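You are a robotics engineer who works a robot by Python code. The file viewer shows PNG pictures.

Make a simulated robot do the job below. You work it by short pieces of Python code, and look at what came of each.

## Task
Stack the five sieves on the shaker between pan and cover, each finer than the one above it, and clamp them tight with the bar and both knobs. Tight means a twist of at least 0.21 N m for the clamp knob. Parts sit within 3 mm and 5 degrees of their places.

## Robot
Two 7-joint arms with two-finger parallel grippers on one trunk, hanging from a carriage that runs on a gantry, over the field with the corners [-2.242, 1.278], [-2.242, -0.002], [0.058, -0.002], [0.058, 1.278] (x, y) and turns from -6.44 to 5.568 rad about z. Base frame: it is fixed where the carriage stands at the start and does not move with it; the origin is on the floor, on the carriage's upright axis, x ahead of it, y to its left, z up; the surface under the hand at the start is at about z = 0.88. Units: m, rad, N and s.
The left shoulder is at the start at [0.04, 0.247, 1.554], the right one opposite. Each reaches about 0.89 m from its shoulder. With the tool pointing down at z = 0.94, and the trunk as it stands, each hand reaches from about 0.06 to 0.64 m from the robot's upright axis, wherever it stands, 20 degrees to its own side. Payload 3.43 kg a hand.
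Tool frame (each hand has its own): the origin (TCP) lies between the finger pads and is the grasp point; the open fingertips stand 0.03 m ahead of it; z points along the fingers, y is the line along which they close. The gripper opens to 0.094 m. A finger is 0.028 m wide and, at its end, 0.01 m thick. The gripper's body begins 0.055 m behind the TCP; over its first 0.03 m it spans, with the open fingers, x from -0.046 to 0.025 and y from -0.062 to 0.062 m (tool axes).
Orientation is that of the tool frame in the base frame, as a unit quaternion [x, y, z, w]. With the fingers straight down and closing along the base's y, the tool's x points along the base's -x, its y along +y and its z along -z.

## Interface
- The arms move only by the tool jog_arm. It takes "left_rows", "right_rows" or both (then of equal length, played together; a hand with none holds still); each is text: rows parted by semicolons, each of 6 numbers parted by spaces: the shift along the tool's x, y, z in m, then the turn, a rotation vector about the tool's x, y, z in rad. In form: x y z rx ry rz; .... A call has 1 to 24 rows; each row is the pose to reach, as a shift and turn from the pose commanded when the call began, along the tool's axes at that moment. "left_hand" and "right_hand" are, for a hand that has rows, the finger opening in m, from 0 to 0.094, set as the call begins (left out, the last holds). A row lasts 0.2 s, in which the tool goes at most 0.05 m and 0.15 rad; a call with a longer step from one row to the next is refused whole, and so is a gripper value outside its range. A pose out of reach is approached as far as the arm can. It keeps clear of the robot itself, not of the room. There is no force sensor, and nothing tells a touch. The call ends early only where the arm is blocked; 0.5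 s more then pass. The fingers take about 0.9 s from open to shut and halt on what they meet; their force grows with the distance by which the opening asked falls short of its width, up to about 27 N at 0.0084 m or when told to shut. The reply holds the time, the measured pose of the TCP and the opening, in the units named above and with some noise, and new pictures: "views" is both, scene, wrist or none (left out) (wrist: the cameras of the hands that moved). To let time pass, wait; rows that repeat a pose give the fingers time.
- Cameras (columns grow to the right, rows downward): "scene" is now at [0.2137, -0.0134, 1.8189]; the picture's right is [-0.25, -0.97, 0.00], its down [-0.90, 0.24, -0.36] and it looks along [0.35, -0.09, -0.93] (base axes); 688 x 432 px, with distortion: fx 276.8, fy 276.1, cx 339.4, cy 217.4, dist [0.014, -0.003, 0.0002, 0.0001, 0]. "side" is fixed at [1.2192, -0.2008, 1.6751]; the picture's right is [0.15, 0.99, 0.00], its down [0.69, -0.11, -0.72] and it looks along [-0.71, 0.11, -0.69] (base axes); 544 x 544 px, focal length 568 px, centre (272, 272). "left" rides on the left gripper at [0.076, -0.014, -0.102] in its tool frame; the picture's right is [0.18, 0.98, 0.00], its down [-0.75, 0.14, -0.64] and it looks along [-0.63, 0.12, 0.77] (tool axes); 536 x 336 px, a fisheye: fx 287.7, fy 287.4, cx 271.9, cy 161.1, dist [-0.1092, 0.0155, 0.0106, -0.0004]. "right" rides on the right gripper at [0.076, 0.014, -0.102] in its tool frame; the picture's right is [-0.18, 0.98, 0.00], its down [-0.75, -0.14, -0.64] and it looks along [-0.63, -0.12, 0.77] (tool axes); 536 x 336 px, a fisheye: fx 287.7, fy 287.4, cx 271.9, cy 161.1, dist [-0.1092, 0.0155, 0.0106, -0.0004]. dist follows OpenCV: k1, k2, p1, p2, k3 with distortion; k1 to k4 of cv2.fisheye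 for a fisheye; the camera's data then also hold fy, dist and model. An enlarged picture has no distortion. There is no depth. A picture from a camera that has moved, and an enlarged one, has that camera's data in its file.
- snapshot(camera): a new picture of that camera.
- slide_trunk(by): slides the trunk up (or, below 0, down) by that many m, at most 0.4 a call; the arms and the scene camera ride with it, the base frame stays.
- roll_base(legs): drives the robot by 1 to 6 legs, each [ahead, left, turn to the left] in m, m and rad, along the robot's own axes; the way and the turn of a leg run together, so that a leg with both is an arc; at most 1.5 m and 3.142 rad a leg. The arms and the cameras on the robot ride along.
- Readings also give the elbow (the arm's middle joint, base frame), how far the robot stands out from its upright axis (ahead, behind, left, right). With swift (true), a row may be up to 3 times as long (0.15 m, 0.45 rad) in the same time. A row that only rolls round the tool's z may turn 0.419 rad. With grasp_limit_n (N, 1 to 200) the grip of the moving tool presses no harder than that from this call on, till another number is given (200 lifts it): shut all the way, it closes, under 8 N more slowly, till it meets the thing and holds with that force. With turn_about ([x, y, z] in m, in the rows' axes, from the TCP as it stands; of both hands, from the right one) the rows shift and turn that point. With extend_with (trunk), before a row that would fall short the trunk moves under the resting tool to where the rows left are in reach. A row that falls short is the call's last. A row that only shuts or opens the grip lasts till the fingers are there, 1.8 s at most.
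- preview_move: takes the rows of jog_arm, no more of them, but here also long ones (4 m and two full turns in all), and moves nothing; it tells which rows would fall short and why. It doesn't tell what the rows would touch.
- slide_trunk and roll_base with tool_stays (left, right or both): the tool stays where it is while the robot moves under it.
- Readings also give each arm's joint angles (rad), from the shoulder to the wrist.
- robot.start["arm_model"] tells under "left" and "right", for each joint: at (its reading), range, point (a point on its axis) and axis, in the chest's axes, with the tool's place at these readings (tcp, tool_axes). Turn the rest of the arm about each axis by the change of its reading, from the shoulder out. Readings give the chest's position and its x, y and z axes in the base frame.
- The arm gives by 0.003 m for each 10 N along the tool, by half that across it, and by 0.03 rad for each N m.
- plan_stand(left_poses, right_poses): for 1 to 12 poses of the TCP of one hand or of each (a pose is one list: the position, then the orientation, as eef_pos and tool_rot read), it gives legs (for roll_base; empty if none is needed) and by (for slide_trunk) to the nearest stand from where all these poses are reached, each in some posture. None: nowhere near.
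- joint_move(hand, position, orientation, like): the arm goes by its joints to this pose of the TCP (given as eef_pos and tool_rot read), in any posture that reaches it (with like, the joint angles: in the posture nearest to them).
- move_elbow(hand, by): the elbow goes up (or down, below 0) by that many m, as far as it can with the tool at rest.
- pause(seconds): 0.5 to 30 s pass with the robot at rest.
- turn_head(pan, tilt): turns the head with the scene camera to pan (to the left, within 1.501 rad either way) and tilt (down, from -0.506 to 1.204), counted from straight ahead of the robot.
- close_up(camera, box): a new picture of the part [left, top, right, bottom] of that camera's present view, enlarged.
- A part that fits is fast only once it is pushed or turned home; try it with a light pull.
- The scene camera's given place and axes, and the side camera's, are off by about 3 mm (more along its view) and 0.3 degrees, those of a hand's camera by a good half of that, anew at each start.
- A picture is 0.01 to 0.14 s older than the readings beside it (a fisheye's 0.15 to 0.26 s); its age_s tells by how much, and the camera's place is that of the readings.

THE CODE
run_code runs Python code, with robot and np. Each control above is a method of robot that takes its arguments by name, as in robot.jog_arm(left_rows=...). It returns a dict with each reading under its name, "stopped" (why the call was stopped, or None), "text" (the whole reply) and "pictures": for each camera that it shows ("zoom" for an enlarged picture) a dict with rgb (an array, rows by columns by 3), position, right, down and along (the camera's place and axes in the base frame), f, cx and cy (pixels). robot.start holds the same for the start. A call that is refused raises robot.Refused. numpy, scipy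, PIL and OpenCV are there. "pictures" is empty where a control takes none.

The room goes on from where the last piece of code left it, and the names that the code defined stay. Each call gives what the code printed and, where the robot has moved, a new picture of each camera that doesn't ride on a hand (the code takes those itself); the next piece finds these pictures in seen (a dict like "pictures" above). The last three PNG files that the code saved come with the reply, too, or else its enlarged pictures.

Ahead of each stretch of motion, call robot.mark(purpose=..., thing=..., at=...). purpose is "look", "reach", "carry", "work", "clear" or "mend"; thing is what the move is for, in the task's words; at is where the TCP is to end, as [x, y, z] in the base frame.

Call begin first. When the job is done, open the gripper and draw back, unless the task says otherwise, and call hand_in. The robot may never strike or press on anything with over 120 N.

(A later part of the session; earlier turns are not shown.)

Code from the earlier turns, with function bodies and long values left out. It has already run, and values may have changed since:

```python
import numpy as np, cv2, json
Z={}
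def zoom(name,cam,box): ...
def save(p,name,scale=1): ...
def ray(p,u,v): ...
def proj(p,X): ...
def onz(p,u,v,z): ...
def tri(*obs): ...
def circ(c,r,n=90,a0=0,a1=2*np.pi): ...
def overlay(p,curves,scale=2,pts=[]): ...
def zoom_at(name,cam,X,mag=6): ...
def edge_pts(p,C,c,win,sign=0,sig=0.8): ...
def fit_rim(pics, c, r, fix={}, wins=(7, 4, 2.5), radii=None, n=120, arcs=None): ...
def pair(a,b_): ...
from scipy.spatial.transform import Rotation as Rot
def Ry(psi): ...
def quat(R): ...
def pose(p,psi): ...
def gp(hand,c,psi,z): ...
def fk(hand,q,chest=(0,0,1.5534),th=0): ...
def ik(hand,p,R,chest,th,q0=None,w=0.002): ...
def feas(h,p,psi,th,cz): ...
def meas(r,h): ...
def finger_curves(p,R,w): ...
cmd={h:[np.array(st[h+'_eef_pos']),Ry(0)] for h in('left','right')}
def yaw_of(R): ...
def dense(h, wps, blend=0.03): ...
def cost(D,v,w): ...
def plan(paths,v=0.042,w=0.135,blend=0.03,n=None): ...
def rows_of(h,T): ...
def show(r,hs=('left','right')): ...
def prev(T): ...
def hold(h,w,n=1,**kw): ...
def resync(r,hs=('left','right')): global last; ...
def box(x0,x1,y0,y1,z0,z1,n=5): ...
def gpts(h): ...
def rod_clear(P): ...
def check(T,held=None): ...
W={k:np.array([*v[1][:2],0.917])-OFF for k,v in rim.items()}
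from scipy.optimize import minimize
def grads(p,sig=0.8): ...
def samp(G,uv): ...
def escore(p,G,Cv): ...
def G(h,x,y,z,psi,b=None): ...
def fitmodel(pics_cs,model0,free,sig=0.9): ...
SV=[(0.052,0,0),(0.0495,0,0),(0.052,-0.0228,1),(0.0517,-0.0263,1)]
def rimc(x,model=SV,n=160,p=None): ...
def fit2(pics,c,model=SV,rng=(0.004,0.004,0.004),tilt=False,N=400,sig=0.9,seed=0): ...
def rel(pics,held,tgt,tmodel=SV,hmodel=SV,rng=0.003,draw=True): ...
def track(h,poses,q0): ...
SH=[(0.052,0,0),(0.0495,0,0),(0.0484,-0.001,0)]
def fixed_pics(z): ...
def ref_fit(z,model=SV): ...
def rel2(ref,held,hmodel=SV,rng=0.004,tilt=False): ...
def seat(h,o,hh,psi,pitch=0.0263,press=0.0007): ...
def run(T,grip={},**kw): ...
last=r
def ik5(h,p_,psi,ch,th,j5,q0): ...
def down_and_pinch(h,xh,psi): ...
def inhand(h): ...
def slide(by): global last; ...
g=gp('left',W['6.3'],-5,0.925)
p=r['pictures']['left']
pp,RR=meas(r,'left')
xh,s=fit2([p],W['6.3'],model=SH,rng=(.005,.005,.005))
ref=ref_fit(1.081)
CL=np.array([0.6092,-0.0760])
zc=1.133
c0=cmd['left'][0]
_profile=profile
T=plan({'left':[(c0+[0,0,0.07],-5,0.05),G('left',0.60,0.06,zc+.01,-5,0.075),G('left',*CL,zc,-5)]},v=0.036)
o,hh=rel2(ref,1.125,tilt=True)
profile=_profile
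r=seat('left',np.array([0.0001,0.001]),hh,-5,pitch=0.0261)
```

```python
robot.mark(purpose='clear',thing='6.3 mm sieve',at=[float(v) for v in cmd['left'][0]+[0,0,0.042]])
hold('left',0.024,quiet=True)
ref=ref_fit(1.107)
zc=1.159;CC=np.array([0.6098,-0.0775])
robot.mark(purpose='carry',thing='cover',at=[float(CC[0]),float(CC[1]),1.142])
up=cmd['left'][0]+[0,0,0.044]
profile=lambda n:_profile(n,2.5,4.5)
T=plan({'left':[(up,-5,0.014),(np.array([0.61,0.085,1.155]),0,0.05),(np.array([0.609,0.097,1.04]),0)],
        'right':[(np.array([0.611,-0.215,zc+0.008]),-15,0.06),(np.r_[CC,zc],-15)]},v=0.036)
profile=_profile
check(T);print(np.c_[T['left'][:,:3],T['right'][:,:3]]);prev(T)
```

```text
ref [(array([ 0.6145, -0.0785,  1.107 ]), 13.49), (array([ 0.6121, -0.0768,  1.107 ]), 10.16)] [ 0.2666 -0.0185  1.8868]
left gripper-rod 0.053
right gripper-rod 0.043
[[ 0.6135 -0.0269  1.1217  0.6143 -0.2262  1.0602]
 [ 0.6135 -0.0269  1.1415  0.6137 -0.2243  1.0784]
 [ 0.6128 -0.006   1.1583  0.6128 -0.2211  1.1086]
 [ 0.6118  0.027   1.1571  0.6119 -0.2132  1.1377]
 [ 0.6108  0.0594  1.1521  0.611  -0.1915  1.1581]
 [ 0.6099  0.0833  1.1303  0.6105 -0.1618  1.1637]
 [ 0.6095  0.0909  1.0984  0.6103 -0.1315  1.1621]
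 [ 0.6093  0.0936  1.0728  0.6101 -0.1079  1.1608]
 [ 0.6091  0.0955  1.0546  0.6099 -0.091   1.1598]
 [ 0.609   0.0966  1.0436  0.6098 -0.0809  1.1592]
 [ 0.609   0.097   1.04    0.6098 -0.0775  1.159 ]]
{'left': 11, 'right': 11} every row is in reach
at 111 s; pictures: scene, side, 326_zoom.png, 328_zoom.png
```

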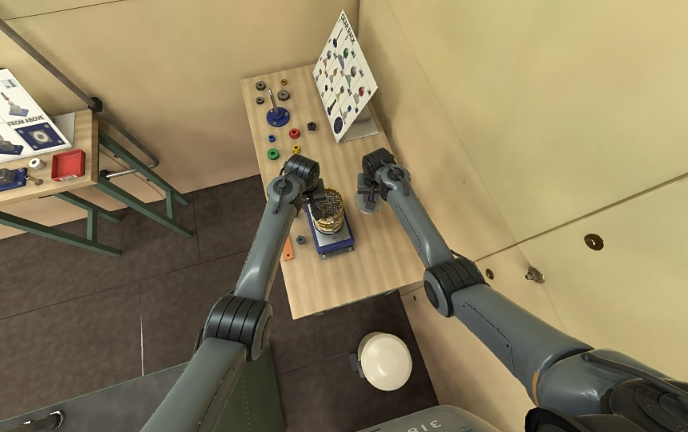

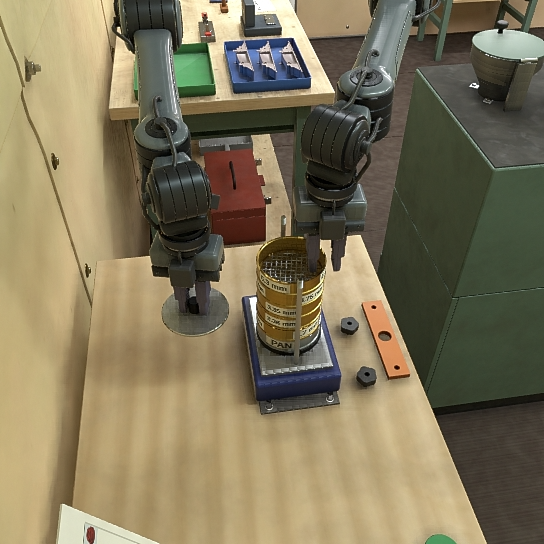

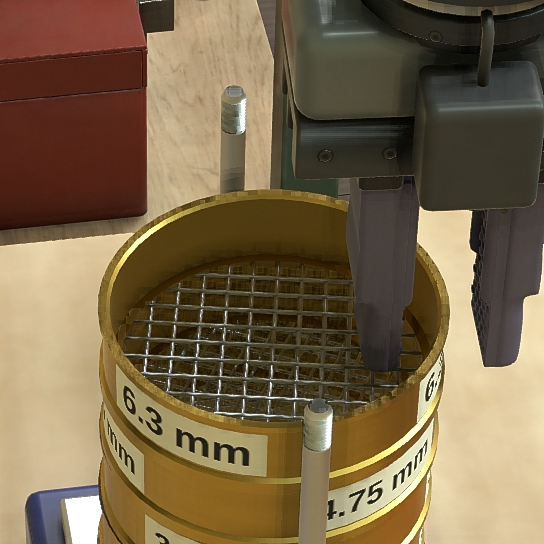

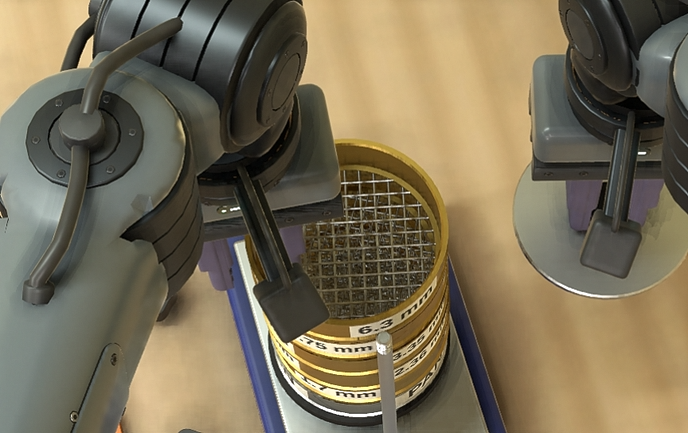

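```python
import inspect
def rel2(ref,held,hmodel=SV,rng=0.004,tilt=False):
    ps0,xs=ref;ps=fixed_pics(xs[0][2]+0.01);A=[];B=[];ims=[]
    for j,(p_,p0,xt_) in enumerate(zip(ps,ps0,xs)):
        q=dict(p0);q['rgb']=p_['rgb'];q['cx']=p_['cx'];q['cy']=p_['cy'];q['f']=p_['f'];sh=np.zeros(2);cnt=[0]
        if j==1:
            g0=cv2.cvtColor(np.asarray(p0['rgb']),cv2.COLOR_RGB2GRAY);g1=cv2.cvtColor(np.asarray(p_['rgb']),cv2.COLOR_RGB2GRAY)
            f0=cv2.goodFeaturesToTrack(g0,200,0.01,8);f1,ok,er=cv2.calcOpticalFlowPyrLK(g0,g1,f0,None)
            d=(f1-f0)[:,0][ok[:,0]==1]-[p_['cx']-p0['cx'],p_['cy']-p0['cy']];d=d[np.linalg.norm(d,axis=1)<3]
            cnt=[(np.linalg.norm(d-k,axis=1)<0.4).sum() for k in d];sh=d[np.linalg.norm(d-d[np.argmax(cnt)],axis=1)<0.4].mean(0)
        q['cx']+=sh[0];q['cy']+=sh[1]
        xh_,s1=fit2([q],[xt_[0],xt_[1],held],model=hmodel,rng=(rng,rng,0),N=300)
        dd=xh_-np.array(q['position']);k=dd[:2]/dd[2];o=(xh_-xt_)[:2]
        print('  held',xh_,s1,'diff mm',o*1000,'shift px',sh,max(cnt))
        if tilt: print('   tilt',fit2([q],xh_,model=hmodel,rng=(.001,.001,0),tilt=True,N=200))
        A+=[[1,0,-k[0]],[0,1,-k[1]]];B+=list(o)
        ims.append(overlay(q,rimc(xh_,hmodel,p=q),2))
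    sol=np.linalg.lstsq(np.array(A),np.array(B),rcond=None)[0]
    print('offset mm',sol[:2]*1000,'height above target',held+sol[2]-xs[0][2],'res',(np.array(A)@sol-B)*1000)
    save(pair(ims[0],ims[1][:,300:1100]),'f')
    return sol[:2],held+sol[2]-xs[0][2]
r=run(T,{'left':0.06},views='wrist')
DISC=[(0.052,0,0),(0.0509,0.0011,0),(0.052,-0.003,1)]
o,hh=rel2(ref,1.128,hmodel=DISC,tilt=True)
```

```text
left [0.611  0.0969 1.0399] yaw -0.2 z [-0.004 -0.002 -1.   ] err [ 2.  -0.1 -0.1] w 0.0605 elbow [0.29, 0.2126, 1.3407] q [0.51, -0.063, -0.269, 0.838, -0.354, -1.333, 0.63]
right [ 0.6094 -0.0779  1.1595] yaw -15.1 z [-0.0022 -0.0017 -1.    ] err [-0.4 -0.4  0.5] w 0.02 elbow [0.2662, -0.1874, 1.3382] q [0.466, -0.157, -0.274, 1.201, -0.105, -1.695, 0.658]
t 113.9 chest [0.0524, 0.0023, 1.6221] [0.051, 0.0034, -0.028] stopped None
  held [ 0.6131 -0.0793  1.128 ] 12.21 diff mm [-1.4375 -0.7406] shift px [0. 0.] 0
   tilt (array([ 0.613 , -0.0792,  1.128 ,  0.0011,  0.005 ]), 12.62)
  held [ 0.6124 -0.0776  1.128 ] 8.69 diff mm [ 0.309  -0.8034] shift px [ 0.0492 -0.365 ] 57
   tilt (array([ 0.6117, -0.0771,  1.128 ,  0.0555,  0.0376]), 9.0)
offset mm [-0.2106 -0.8503] height above target 0.022084780366578904 res [ 0.0252  0.1314 -0.0252 -0.1314]
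at 114 s; pictures: scene, side, f.png
```

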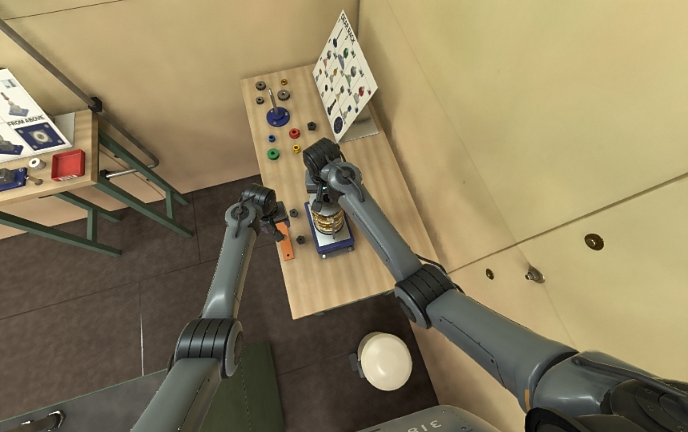

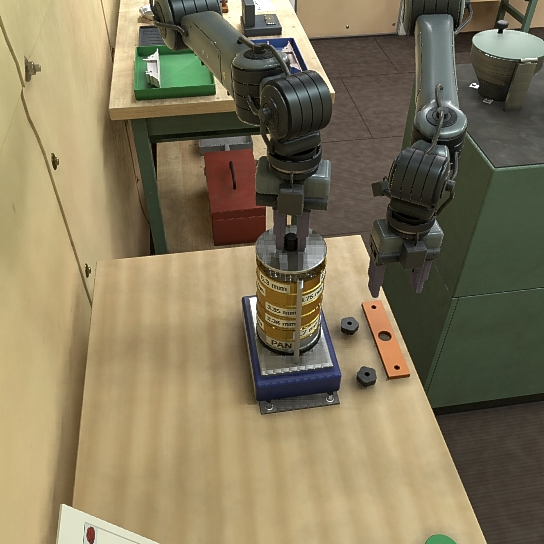

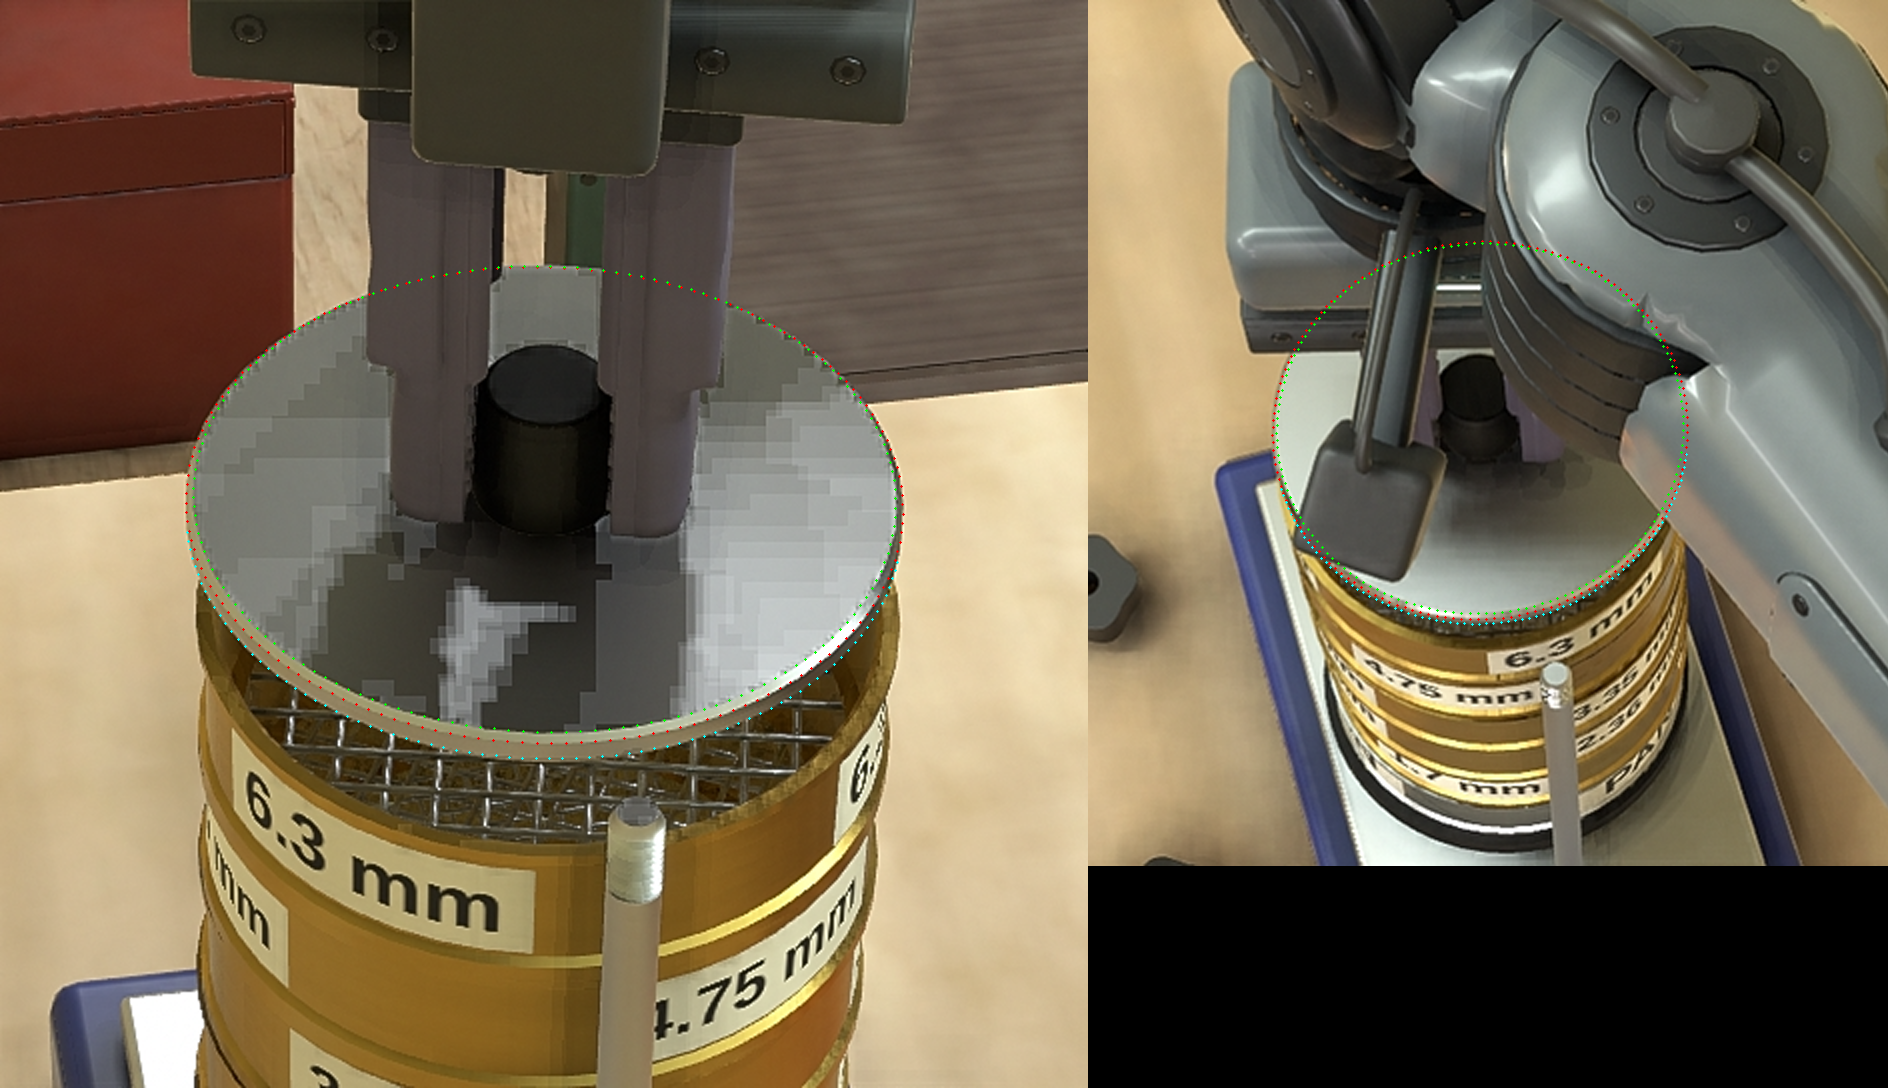

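```python
r=seat('right',np.array([0.0004,0.0]),hh,-15,pitch=0.003,press=0.0022)
o2,h2=rel2(ref,1.110,hmodel=DISC,rng=0.002,tilt=True)
```

```text
right [ 0.6098 -0.0783  1.1398] yaw -14.9 z [-0.0022 -0.0017 -1.    ] err [ 0.4    -0.8     2.0848] w 0.02 elbow [0.2644, -0.1856, 1.3355] q [0.468, -0.154, -0.279, 1.147, -0.101, -1.641, 0.656]
t 115.6 chest [0.0526, 0.0022, 1.6223] [0.051, 0.0034, -0.028] stopped None
  held [ 0.6143 -0.0795  1.11  ] 11.76 diff mm [-0.2075 -1.0136] shift px [0. 0.] 0
   tilt (array([ 0.6143, -0.0795,  1.11  , -0.0008,  0.0014]), 11.79)
  held [ 0.6124 -0.0776  1.11  ] 8.09 diff mm [ 0.3152 -0.8196] shift px [-0.1442  0.2923] 28
   tilt (array([ 0.6126, -0.0775,  1.11  , -0.0311, -0.0374]), 8.26)
offset mm [ 0.1504 -0.938 ] height above target 0.003308934044037315 res [ 0.0272  0.1419 -0.0272 -0.1419]
at 116 s; pictures: scene, side, f.png
```

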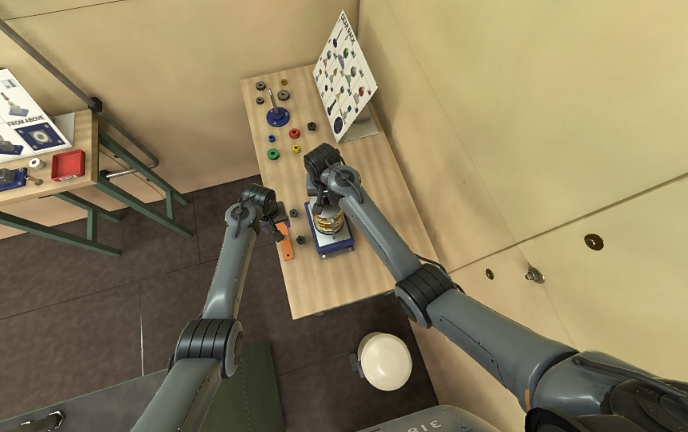

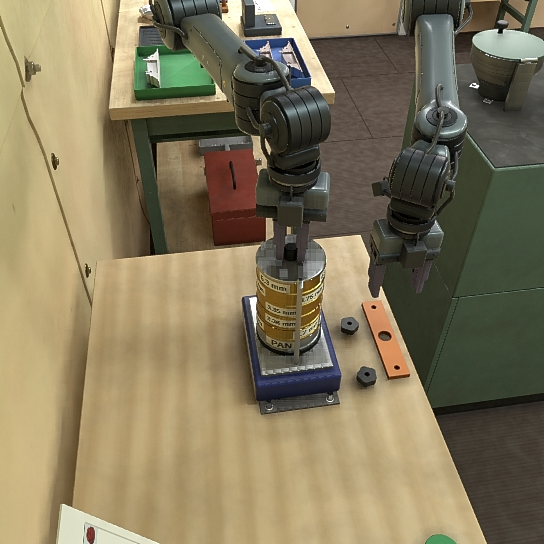

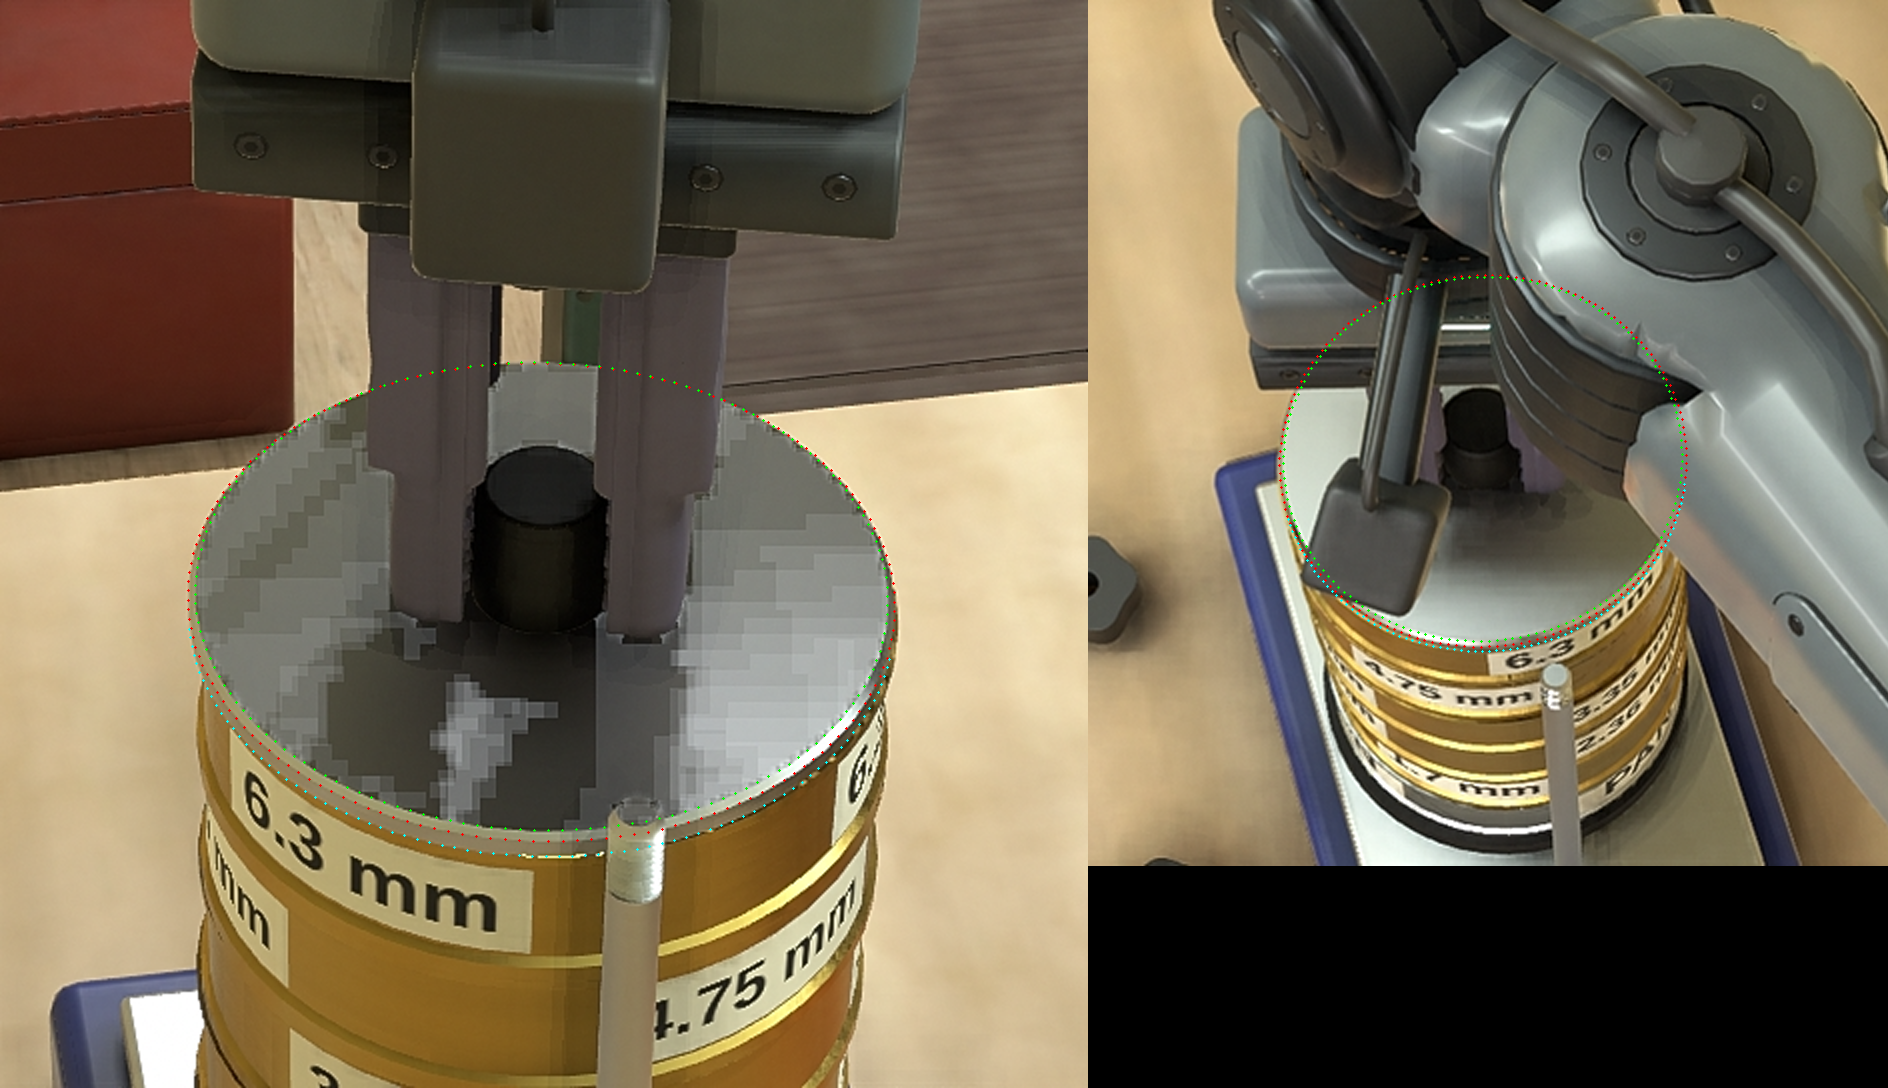

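```python
def vmax(p_,th):
    sh=np.array([0.0525,0.002])+Rot.from_euler('z',th).as_matrix()[:2,:2]@[0.04,0.2462]
    hd=np.linalg.norm(np.array(p_[:2])-sh);return p_[2]+0.19+np.sqrt(0.686**2-hd**2)
for th_ in(-0.25,-0.35,-0.45,-0.55):
    s='%.2f chest max: bar %.3f near %.3f far %.3f |'%(th_,vmax([.609,.097,.9105],th_),vmax([.58,.04,.915],th_),vmax([.692,.041,.915],th_))
    for p_ in([.61,-.077,1.175],[.54,-.077,1.172],[.679,-.077,1.172]):
        q,c_=ik5('left',np.array(p_),0,(0.0525,0.002,1.625),th_,-0.2,last['left_joint angles']);s+=' j2 %.2f j6 %.2f j7 %.2f;'%(q[1],q[5],q[6])
    print(s)
p=robot.snapshot(camera='left')['pictures']['left'];save(p,'w',3)
a=zoom('kn1','side',[327,300,372,345]);b_=zoom('kn2','side',[344,354,389,399])
save(pair(a['rgb'],b_['rgb']),'f')
```

```text
-0.25 chest max: bar 1.595 near 1.606 far 1.483 | j2 -0.17 j6 -1.72 j7 0.75; j2 -0.15 j6 -1.79 j7 0.81; j2 -0.17 j6 -1.57 j7 0.70;
-0.35 chest max: bar 1.617 near 1.628 far 1.518 | j2 -0.11 j6 -1.76 j7 0.75; j2 -0.11 j6 -1.82 j7 0.82; j2 -0.10 j6 -1.64 j7 0.70;
-0.45 chest max: bar 1.637 near 1.648 far 1.549 | j2 -0.07 j6 -1.79 j7 0.74; j2 -0.08 j6 -1.84 j7 0.82; j2 -0.04 j6 -1.69 j7 0.69;
-0.55 chest max: bar 1.654 near 1.666 far 1.575 | j2 -0.04 j6 -1.82 j7 0.73; j2 -0.06 j6 -1.86 j7 0.81; j2 0.00 j6 -1.74 j7 0.68;
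at 116 s; pictures: w.png, f.png
```

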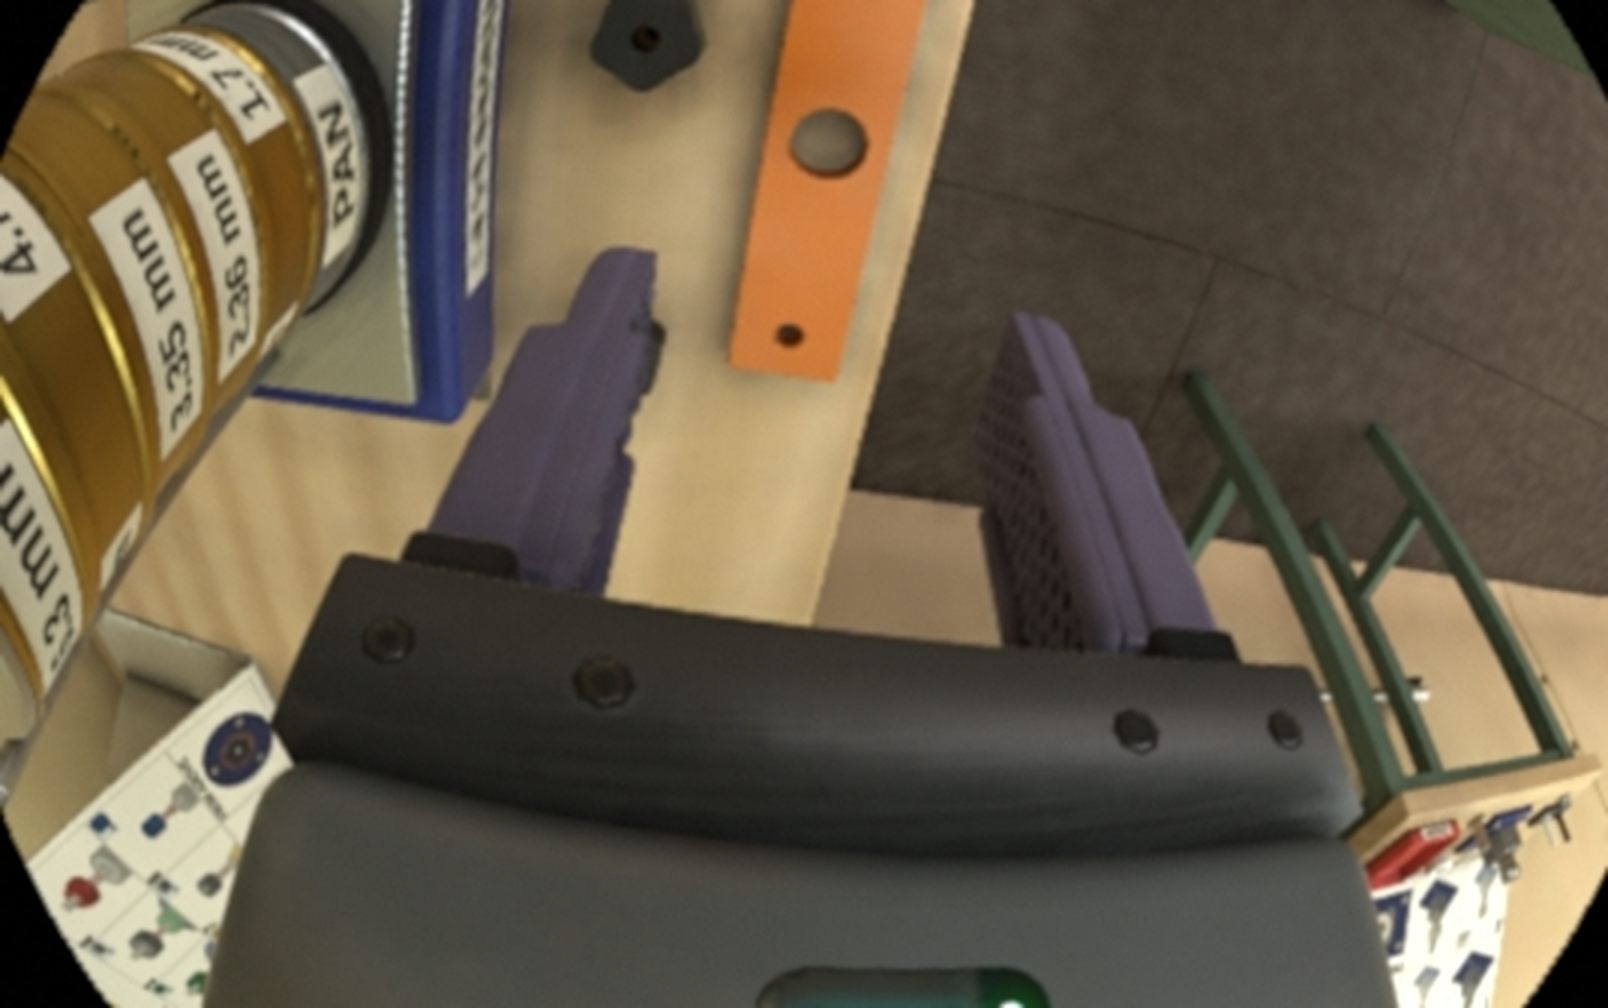

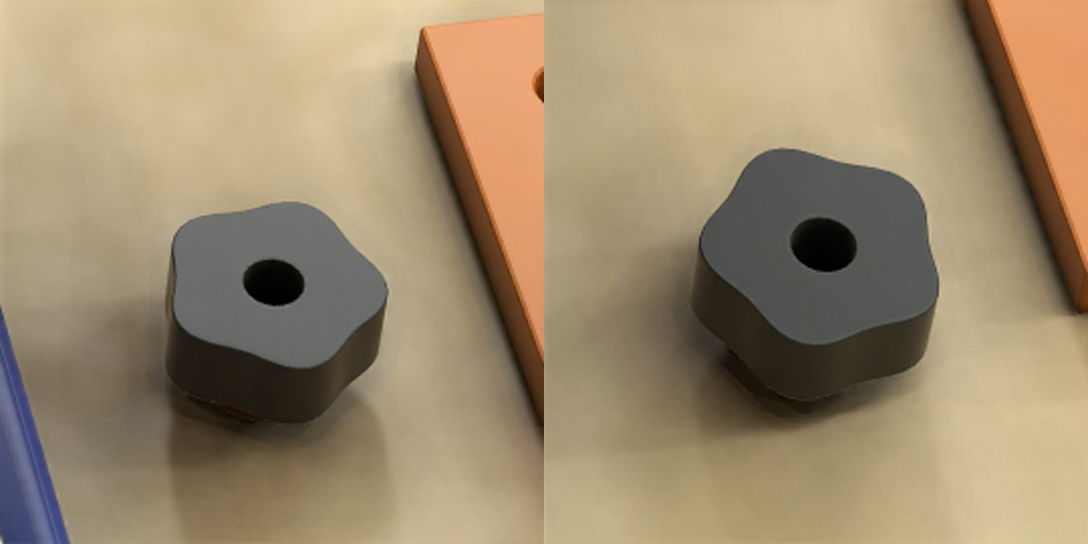

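```python
hR=np.array([0.47,-0.24,1.10])
robot.mark(purpose='clear',thing='cover',at=[float(v) for v in hR])
hold('right',0.042,quiet=True)
up=cmd['right'][0]+[0,0,0.046]
T=plan({'right':[(up,-15,0.014),(np.array([0.58,-0.19,1.18]),-30,0.05),(hR,-40)]});check(T);print(T['right'][:5])
r=run(T)
g=np.array([0.609,0.0973,0.9108])
robot.mark(purpose='reach',thing='bar',at=[float(v) for v in g])
r=robot.roll_base(legs=[[0,0,-0.39]],tool_stays='both');show(r);resync(r);print(r['text'][-120:])
T=plan({'left':[(g+[0,0,0.03],0)]});prev(T);prev(plan({'left':[(g,0)]}))
S1=zoom_at('t1','side',[.6125,-.078,1.115],6);C1=zoom_at('t2','scene',[.6125,-.078,1.115],6)
save(pair(overlay(S1,[],2),overlay(C1,[],2)[:,300:1100]),'f')
```

```text
right gripper-rod 0.048
[[  0.6094  -0.0775   1.146  -15.    ]
 [  0.6094  -0.0775   1.1709 -15.0037]
 [  0.6008  -0.1105   1.1826 -19.3968]
 [  0.59    -0.1505   1.1811 -24.7406]
 [  0.5709  -0.1856   1.1719 -29.7699]]
right [ 0.4699 -0.2398  1.1032] yaw -40.1 z [ 0.0007  0.0019 -1.    ] err [-0.1  0.2  3.2] w 0.0419 elbow [0.1064, -0.244, 1.2805] q [-0.035, 0.002, -0.042, 1.723, 0.017, -1.688, 0.698]
t 118.8 chest [0.0526, 0.0023, 1.6221] [0.051, 0.0034, -0.028] stopped None
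left [0.6092 0.099  1.0402] yaw 0.3 z [-0.004 -0.    -1.   ] err [0.2 2.  0.2] w 0.0605 elbow [0.2776, 0.2043, 1.2932] q [0.154, 0.066, 0.185, 1.321, -0.426, -1.48, 0.648]
right [ 0.4706 -0.238   1.1022] yaw -40.1 z [ 0.0005 -0.0044 -1.    ] err [0.6 2.  2.2] w 0.0419 elbow [0.1074, -0.2432, 1.3033] q [0.236, -0.099, -0.403, 1.377, -0.026, -1.63, 0.73]
t 122.5 chest [0.0526, 0.0023, 1.6221] [0.0529, 0.0019, -0.413] stopped None
est axes: [[0.9173, -0.3982, 0.0001], [0.3982, 0.9173, 0.0001], [-0.0001, -0.0001, 1.0]]
head pan, tilt: [-0.258, 1.204]
{'left': 6} every row is in reach
{'left': 6} every row is in reach
at 122 s; pictures: scene, side, f.png
```

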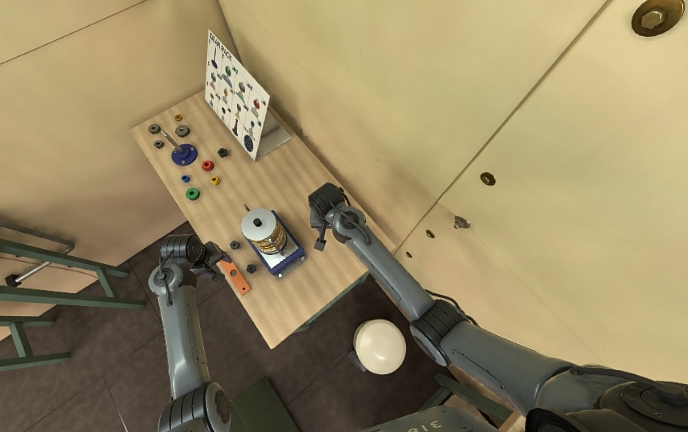

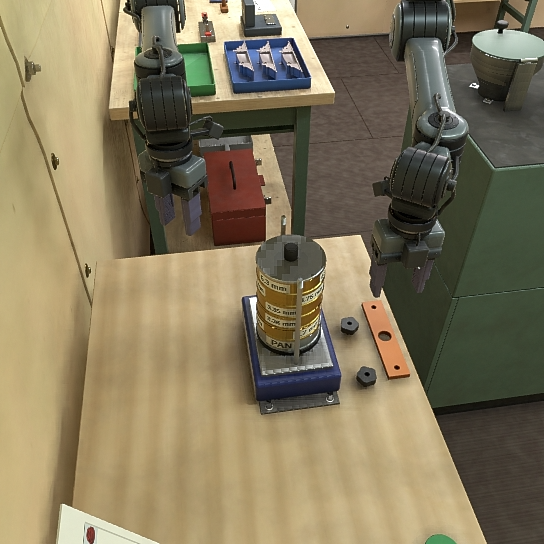

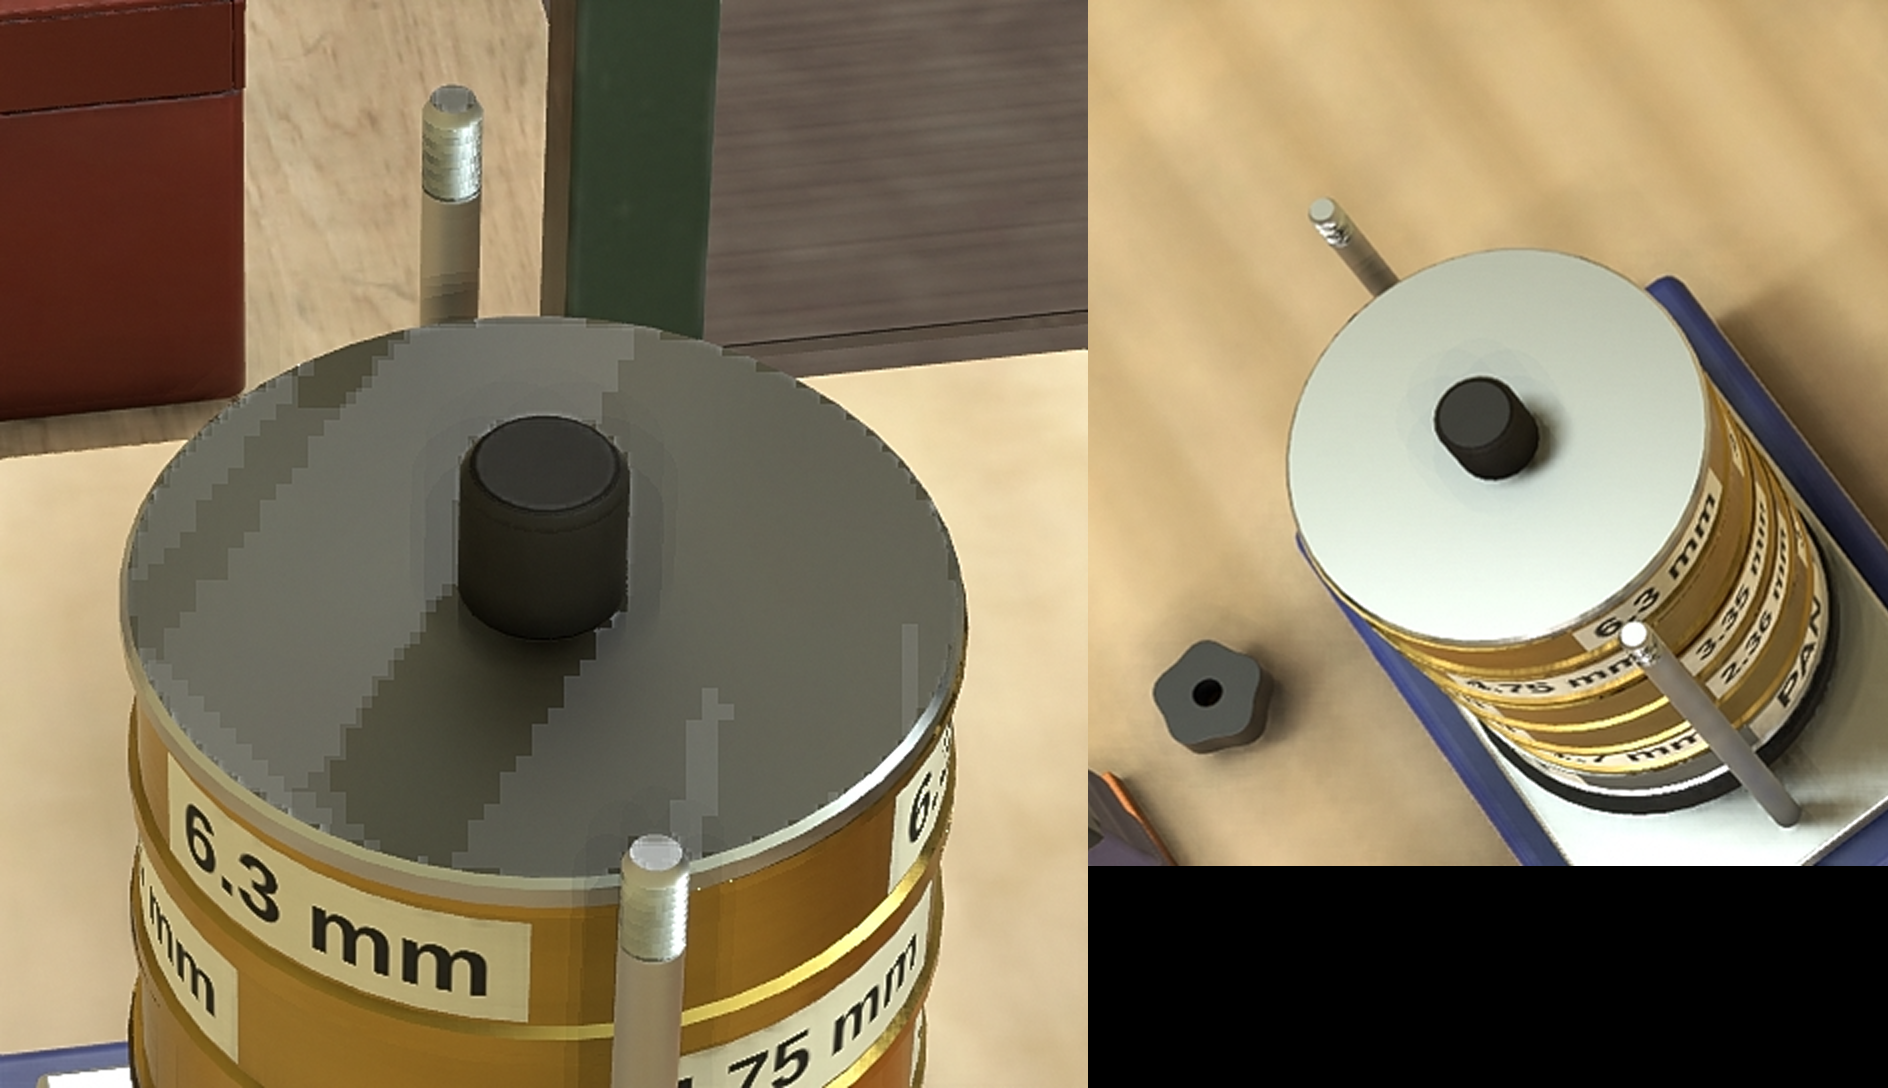

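```python
h2_=lambda u,v,s=2:((u+.5)/s-.5,(v+.5)/s-.5)
rn=tri((S1,*h2_(452,98)),(C1,*h2_(845,633)));rf=tri((S1,*h2_(655,852)),(C1,*h2_(534,211)));ck=tri((S1,*h2_(546,464)),(C1,*h2_(685,411)))
print(rn,rf,ck,sep='\n')
RODS_S=[onz(S1,*h2_(452,98),1.129),onz(S1,*h2_(655,852),1.129)];print('side',RODS_S,np.linalg.norm(RODS_S[0]-RODS_S[1]))
RODS_C=[onz(C1,*h2_(845,633),1.129),onz(C1,*h2_(534,211),1.129)];print('scene',RODS_C,np.linalg.norm(RODS_C[0]-RODS_C[1]))
sb=Z['s_bar']
for uv in[(265,93),(391,421),(326,250),(201,67),(305,56),(465,458),(347,471)]: print(uv,onz(sb,*uv,0.8935))
print('hole dia',np.linalg.norm(onz(sb,375,422,0.8935)-onz(sb,408,420,0.8935)),np.linalg.norm(onz(sb,289,251,0.8935)-onz(sb,364,249,0.8935)))
r=run(plan({'left':[(g+[0,0,0.03],0)]}),views='wrist')
p=r['pictures']['left'];pp,RR=meas(r,'left')
save(overlay(p,[circ([0.609+d,0.0973,0.891],rr_,40) for d,rr_ in[(0,.0135),(.0695,.005),(-.0695,.005)]],3),'w')
```

```text
(array([ 0.5412, -0.0789,  1.1292]), [0.0005574362330597291, 0.0005574362330597276])
(array([ 0.6806, -0.0784,  1.1291]), [2.0558352981310087e-05, 2.0558352981298445e-05])
(array([ 0.6125, -0.0792,  1.1287]), [0.00037262200438833385, 0.0003726220043883842])
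side [array([ 0.541 , -0.0783,  1.129 ]), array([ 0.6805, -0.0784,  1.129 ])] 0.13951749277577605
scene [array([ 0.5411, -0.0794,  1.129 ]), array([ 0.6807, -0.0784,  1.129 ])] 0.1395439216772578
(265, 93) [0.5415 0.0955 0.8935]
(391, 421) [0.6807 0.0956 0.8935]
(326, 250) [0.6115 0.0958 0.8935]
(201, 67) [0.5264 0.0771 0.8935]
(305, 56) [0.5268 0.1141 0.8935]
(465, 458) [0.6975 0.1137 0.8935]
(347, 471) [0.6967 0.0765 0.8935]
hole dia 0.01037622740189036 0.02457208722460811
left [0.6105 0.0975 0.9405] yaw 0.3 z [-0.004 -0.    -1.   ] err [ 1.5  0.2 -0.3] w 0.0605 elbow [0.3151, 0.2021, 1.3045] q [0.274, 0.133, 0.03, 0.867, -0.29, -1.134, 0.614]
t 123.9 chest [0.0524, 0.0023, 1.6221] [0.0529, 0.0019, -0.413] stopped None
at 124 s; pictures: scene, side, w.png
```

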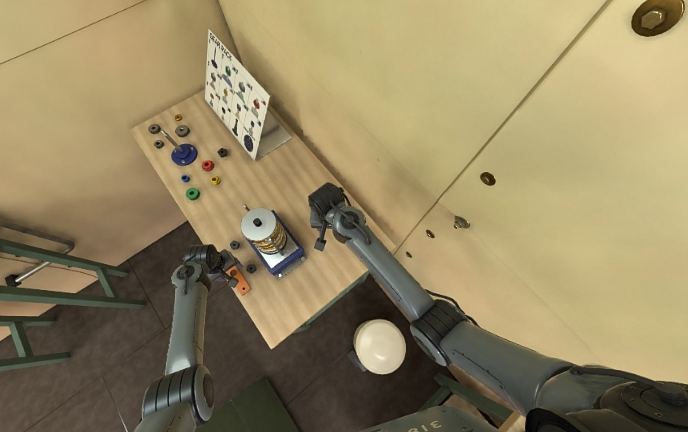

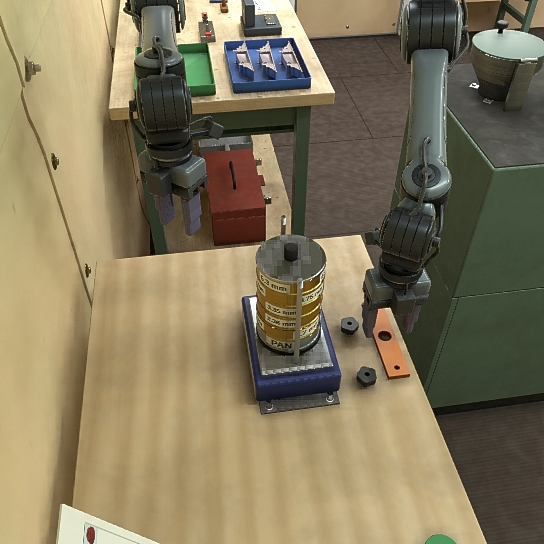

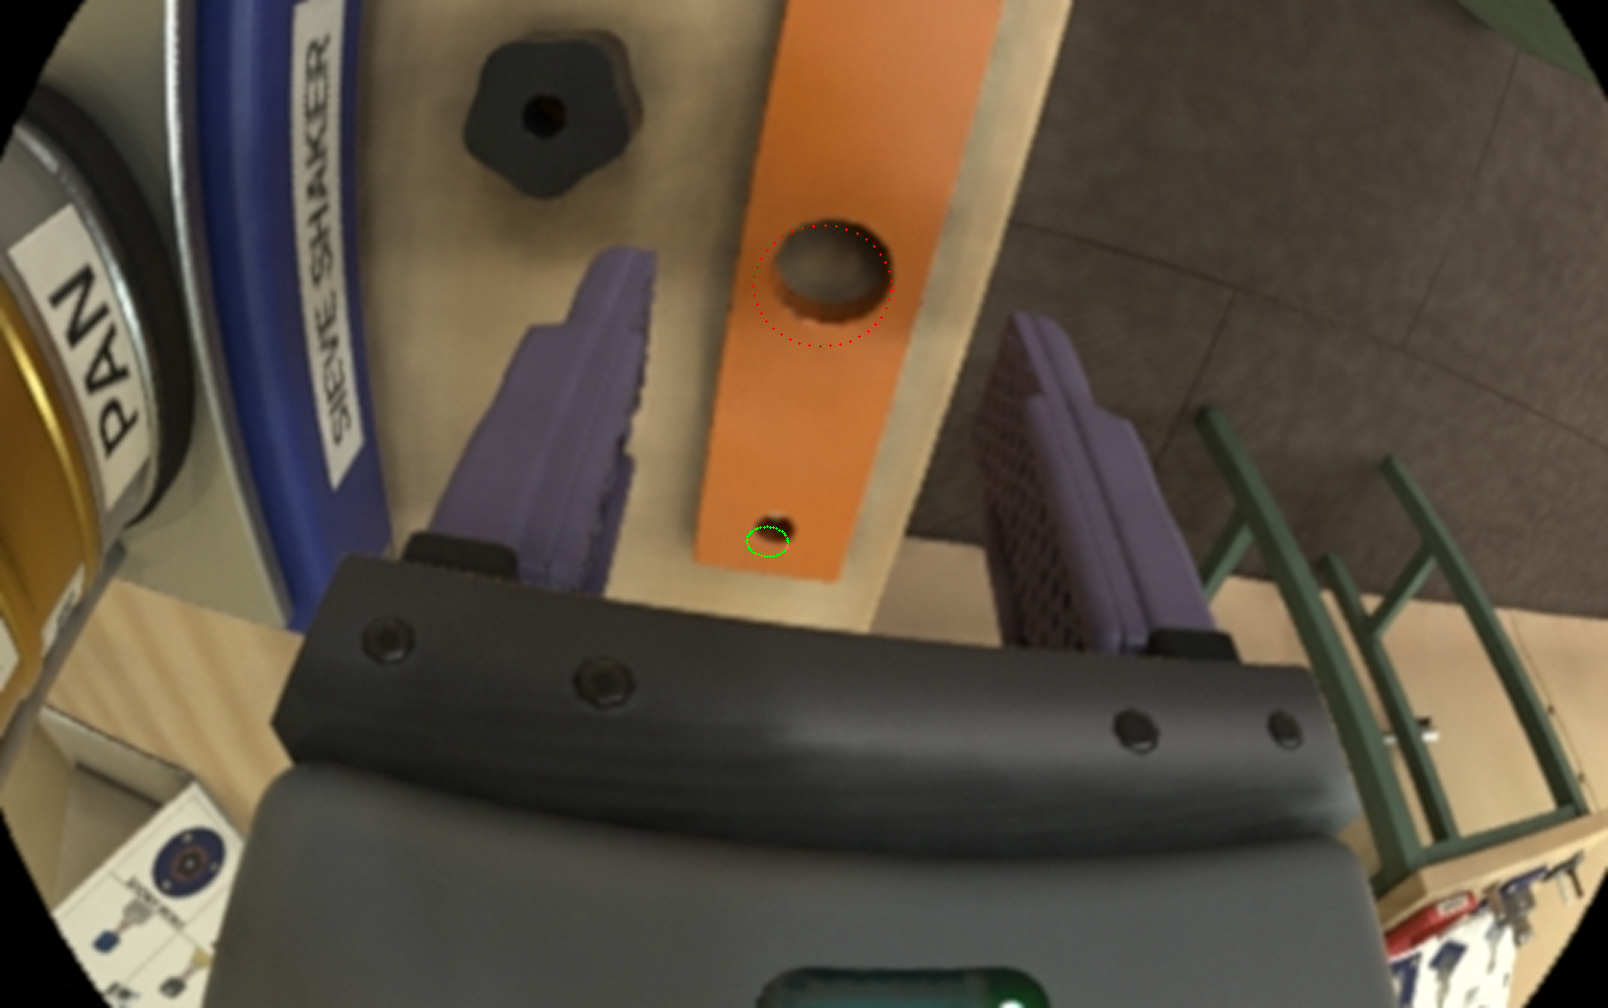

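```python
def fit_holes(p_,c,z,holes,yaw=0,fitz=False,rng=0.005):
    G1=grads(p_,1.3);G2=grads(p_,0.7)
    def curves(y):
        a=np.radians(yaw+y[2]*0.8);u=np.array([np.cos(a),np.sin(a),0]);c_=np.array([c[0]+y[0]*1e-3,c[1]+y[1]*1e-3,z+(y[3]*1e-3 if fitz else 0)])
        return c_,np.degrees(a),[circ(c_+d*u,r_,50) for d,r_ in holes['holes']]+[np.linspace(c_+a0*u+s*holes['w']/2*np.array([-u[1],u[0],0]),c_+a1*u+s*holes['w']/2*np.array([-u[1],u[0],0]),50) for s in(-1,1) for a0,a1 in holes.get('edges',[])]
    f=lambda y,G_:-sum(escore(p_,G_,Cv) for Cv in curves(y)[2])
    n=4 if fitz else 3;rs=np.random.RandomState(0);Y=rs.uniform(-1,1,(700,n))*np.array([rng*1e3,rng*1e3,1.5,rng*1e3])[:n]
    s=[f(y,G1) for y in Y];best=[]
    for y in Y[np.argsort(s)[:6]]:
        y=minimize(f,y,args=(G1,),method='Nelder-Mead',options=dict(initial_simplex=np.vstack([y,y+.6*np.eye(n)]),xatol=.05,fatol=.01)).x
        m=minimize(f,y,args=(G2,),method='Nelder-Mead',options=dict(initial_simplex=np.vstack([y,y+.3*np.eye(n)]),xatol=.02,fatol=.005));best.append((m.fun,m.x))
    fb,y=min(best,key=lambda t:t[0]);return curves(y)+(-fb,)
BAR=dict(holes=[(0,0.0123),(0.0697,0.0052),(-0.0697,0.0052)],w=0.037,edges=[(-0.08,0.08)])
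c_,yw,cs,s=fit_holes(p,[0.607,0.0985],0.888,BAR,fitz=True);print(c_,yw,s,RR.T@(c_-pp))
save(overlay(p,cs,3),'w')
c2,yw2,cs2,s=fit_holes(sb,[0.6115,0.0957],0.8935,BAR,rng=0.002);print(c2,yw2,s)
z_=zoom('t3','side',[385,355,420,390])
k=np.array([0.6965,0.0770,0.8935]);k2=np.array([0.6965,0.114,0.8935])
save(overlay(z_,[np.linspace(k-[0,0,d],k2-[0,0,d],20) for d in(0,0.008,0.010)],2),'f')
```

```text
[0.6068 0.0989 0.8882] -0.05453282026001132 20.082769060993897 [0.0034 0.0014 0.0523]
[0.611  0.0955 0.8935] -0.053327068124823185 34.56518694384256
at 124 s; pictures: w.png, f.png
```

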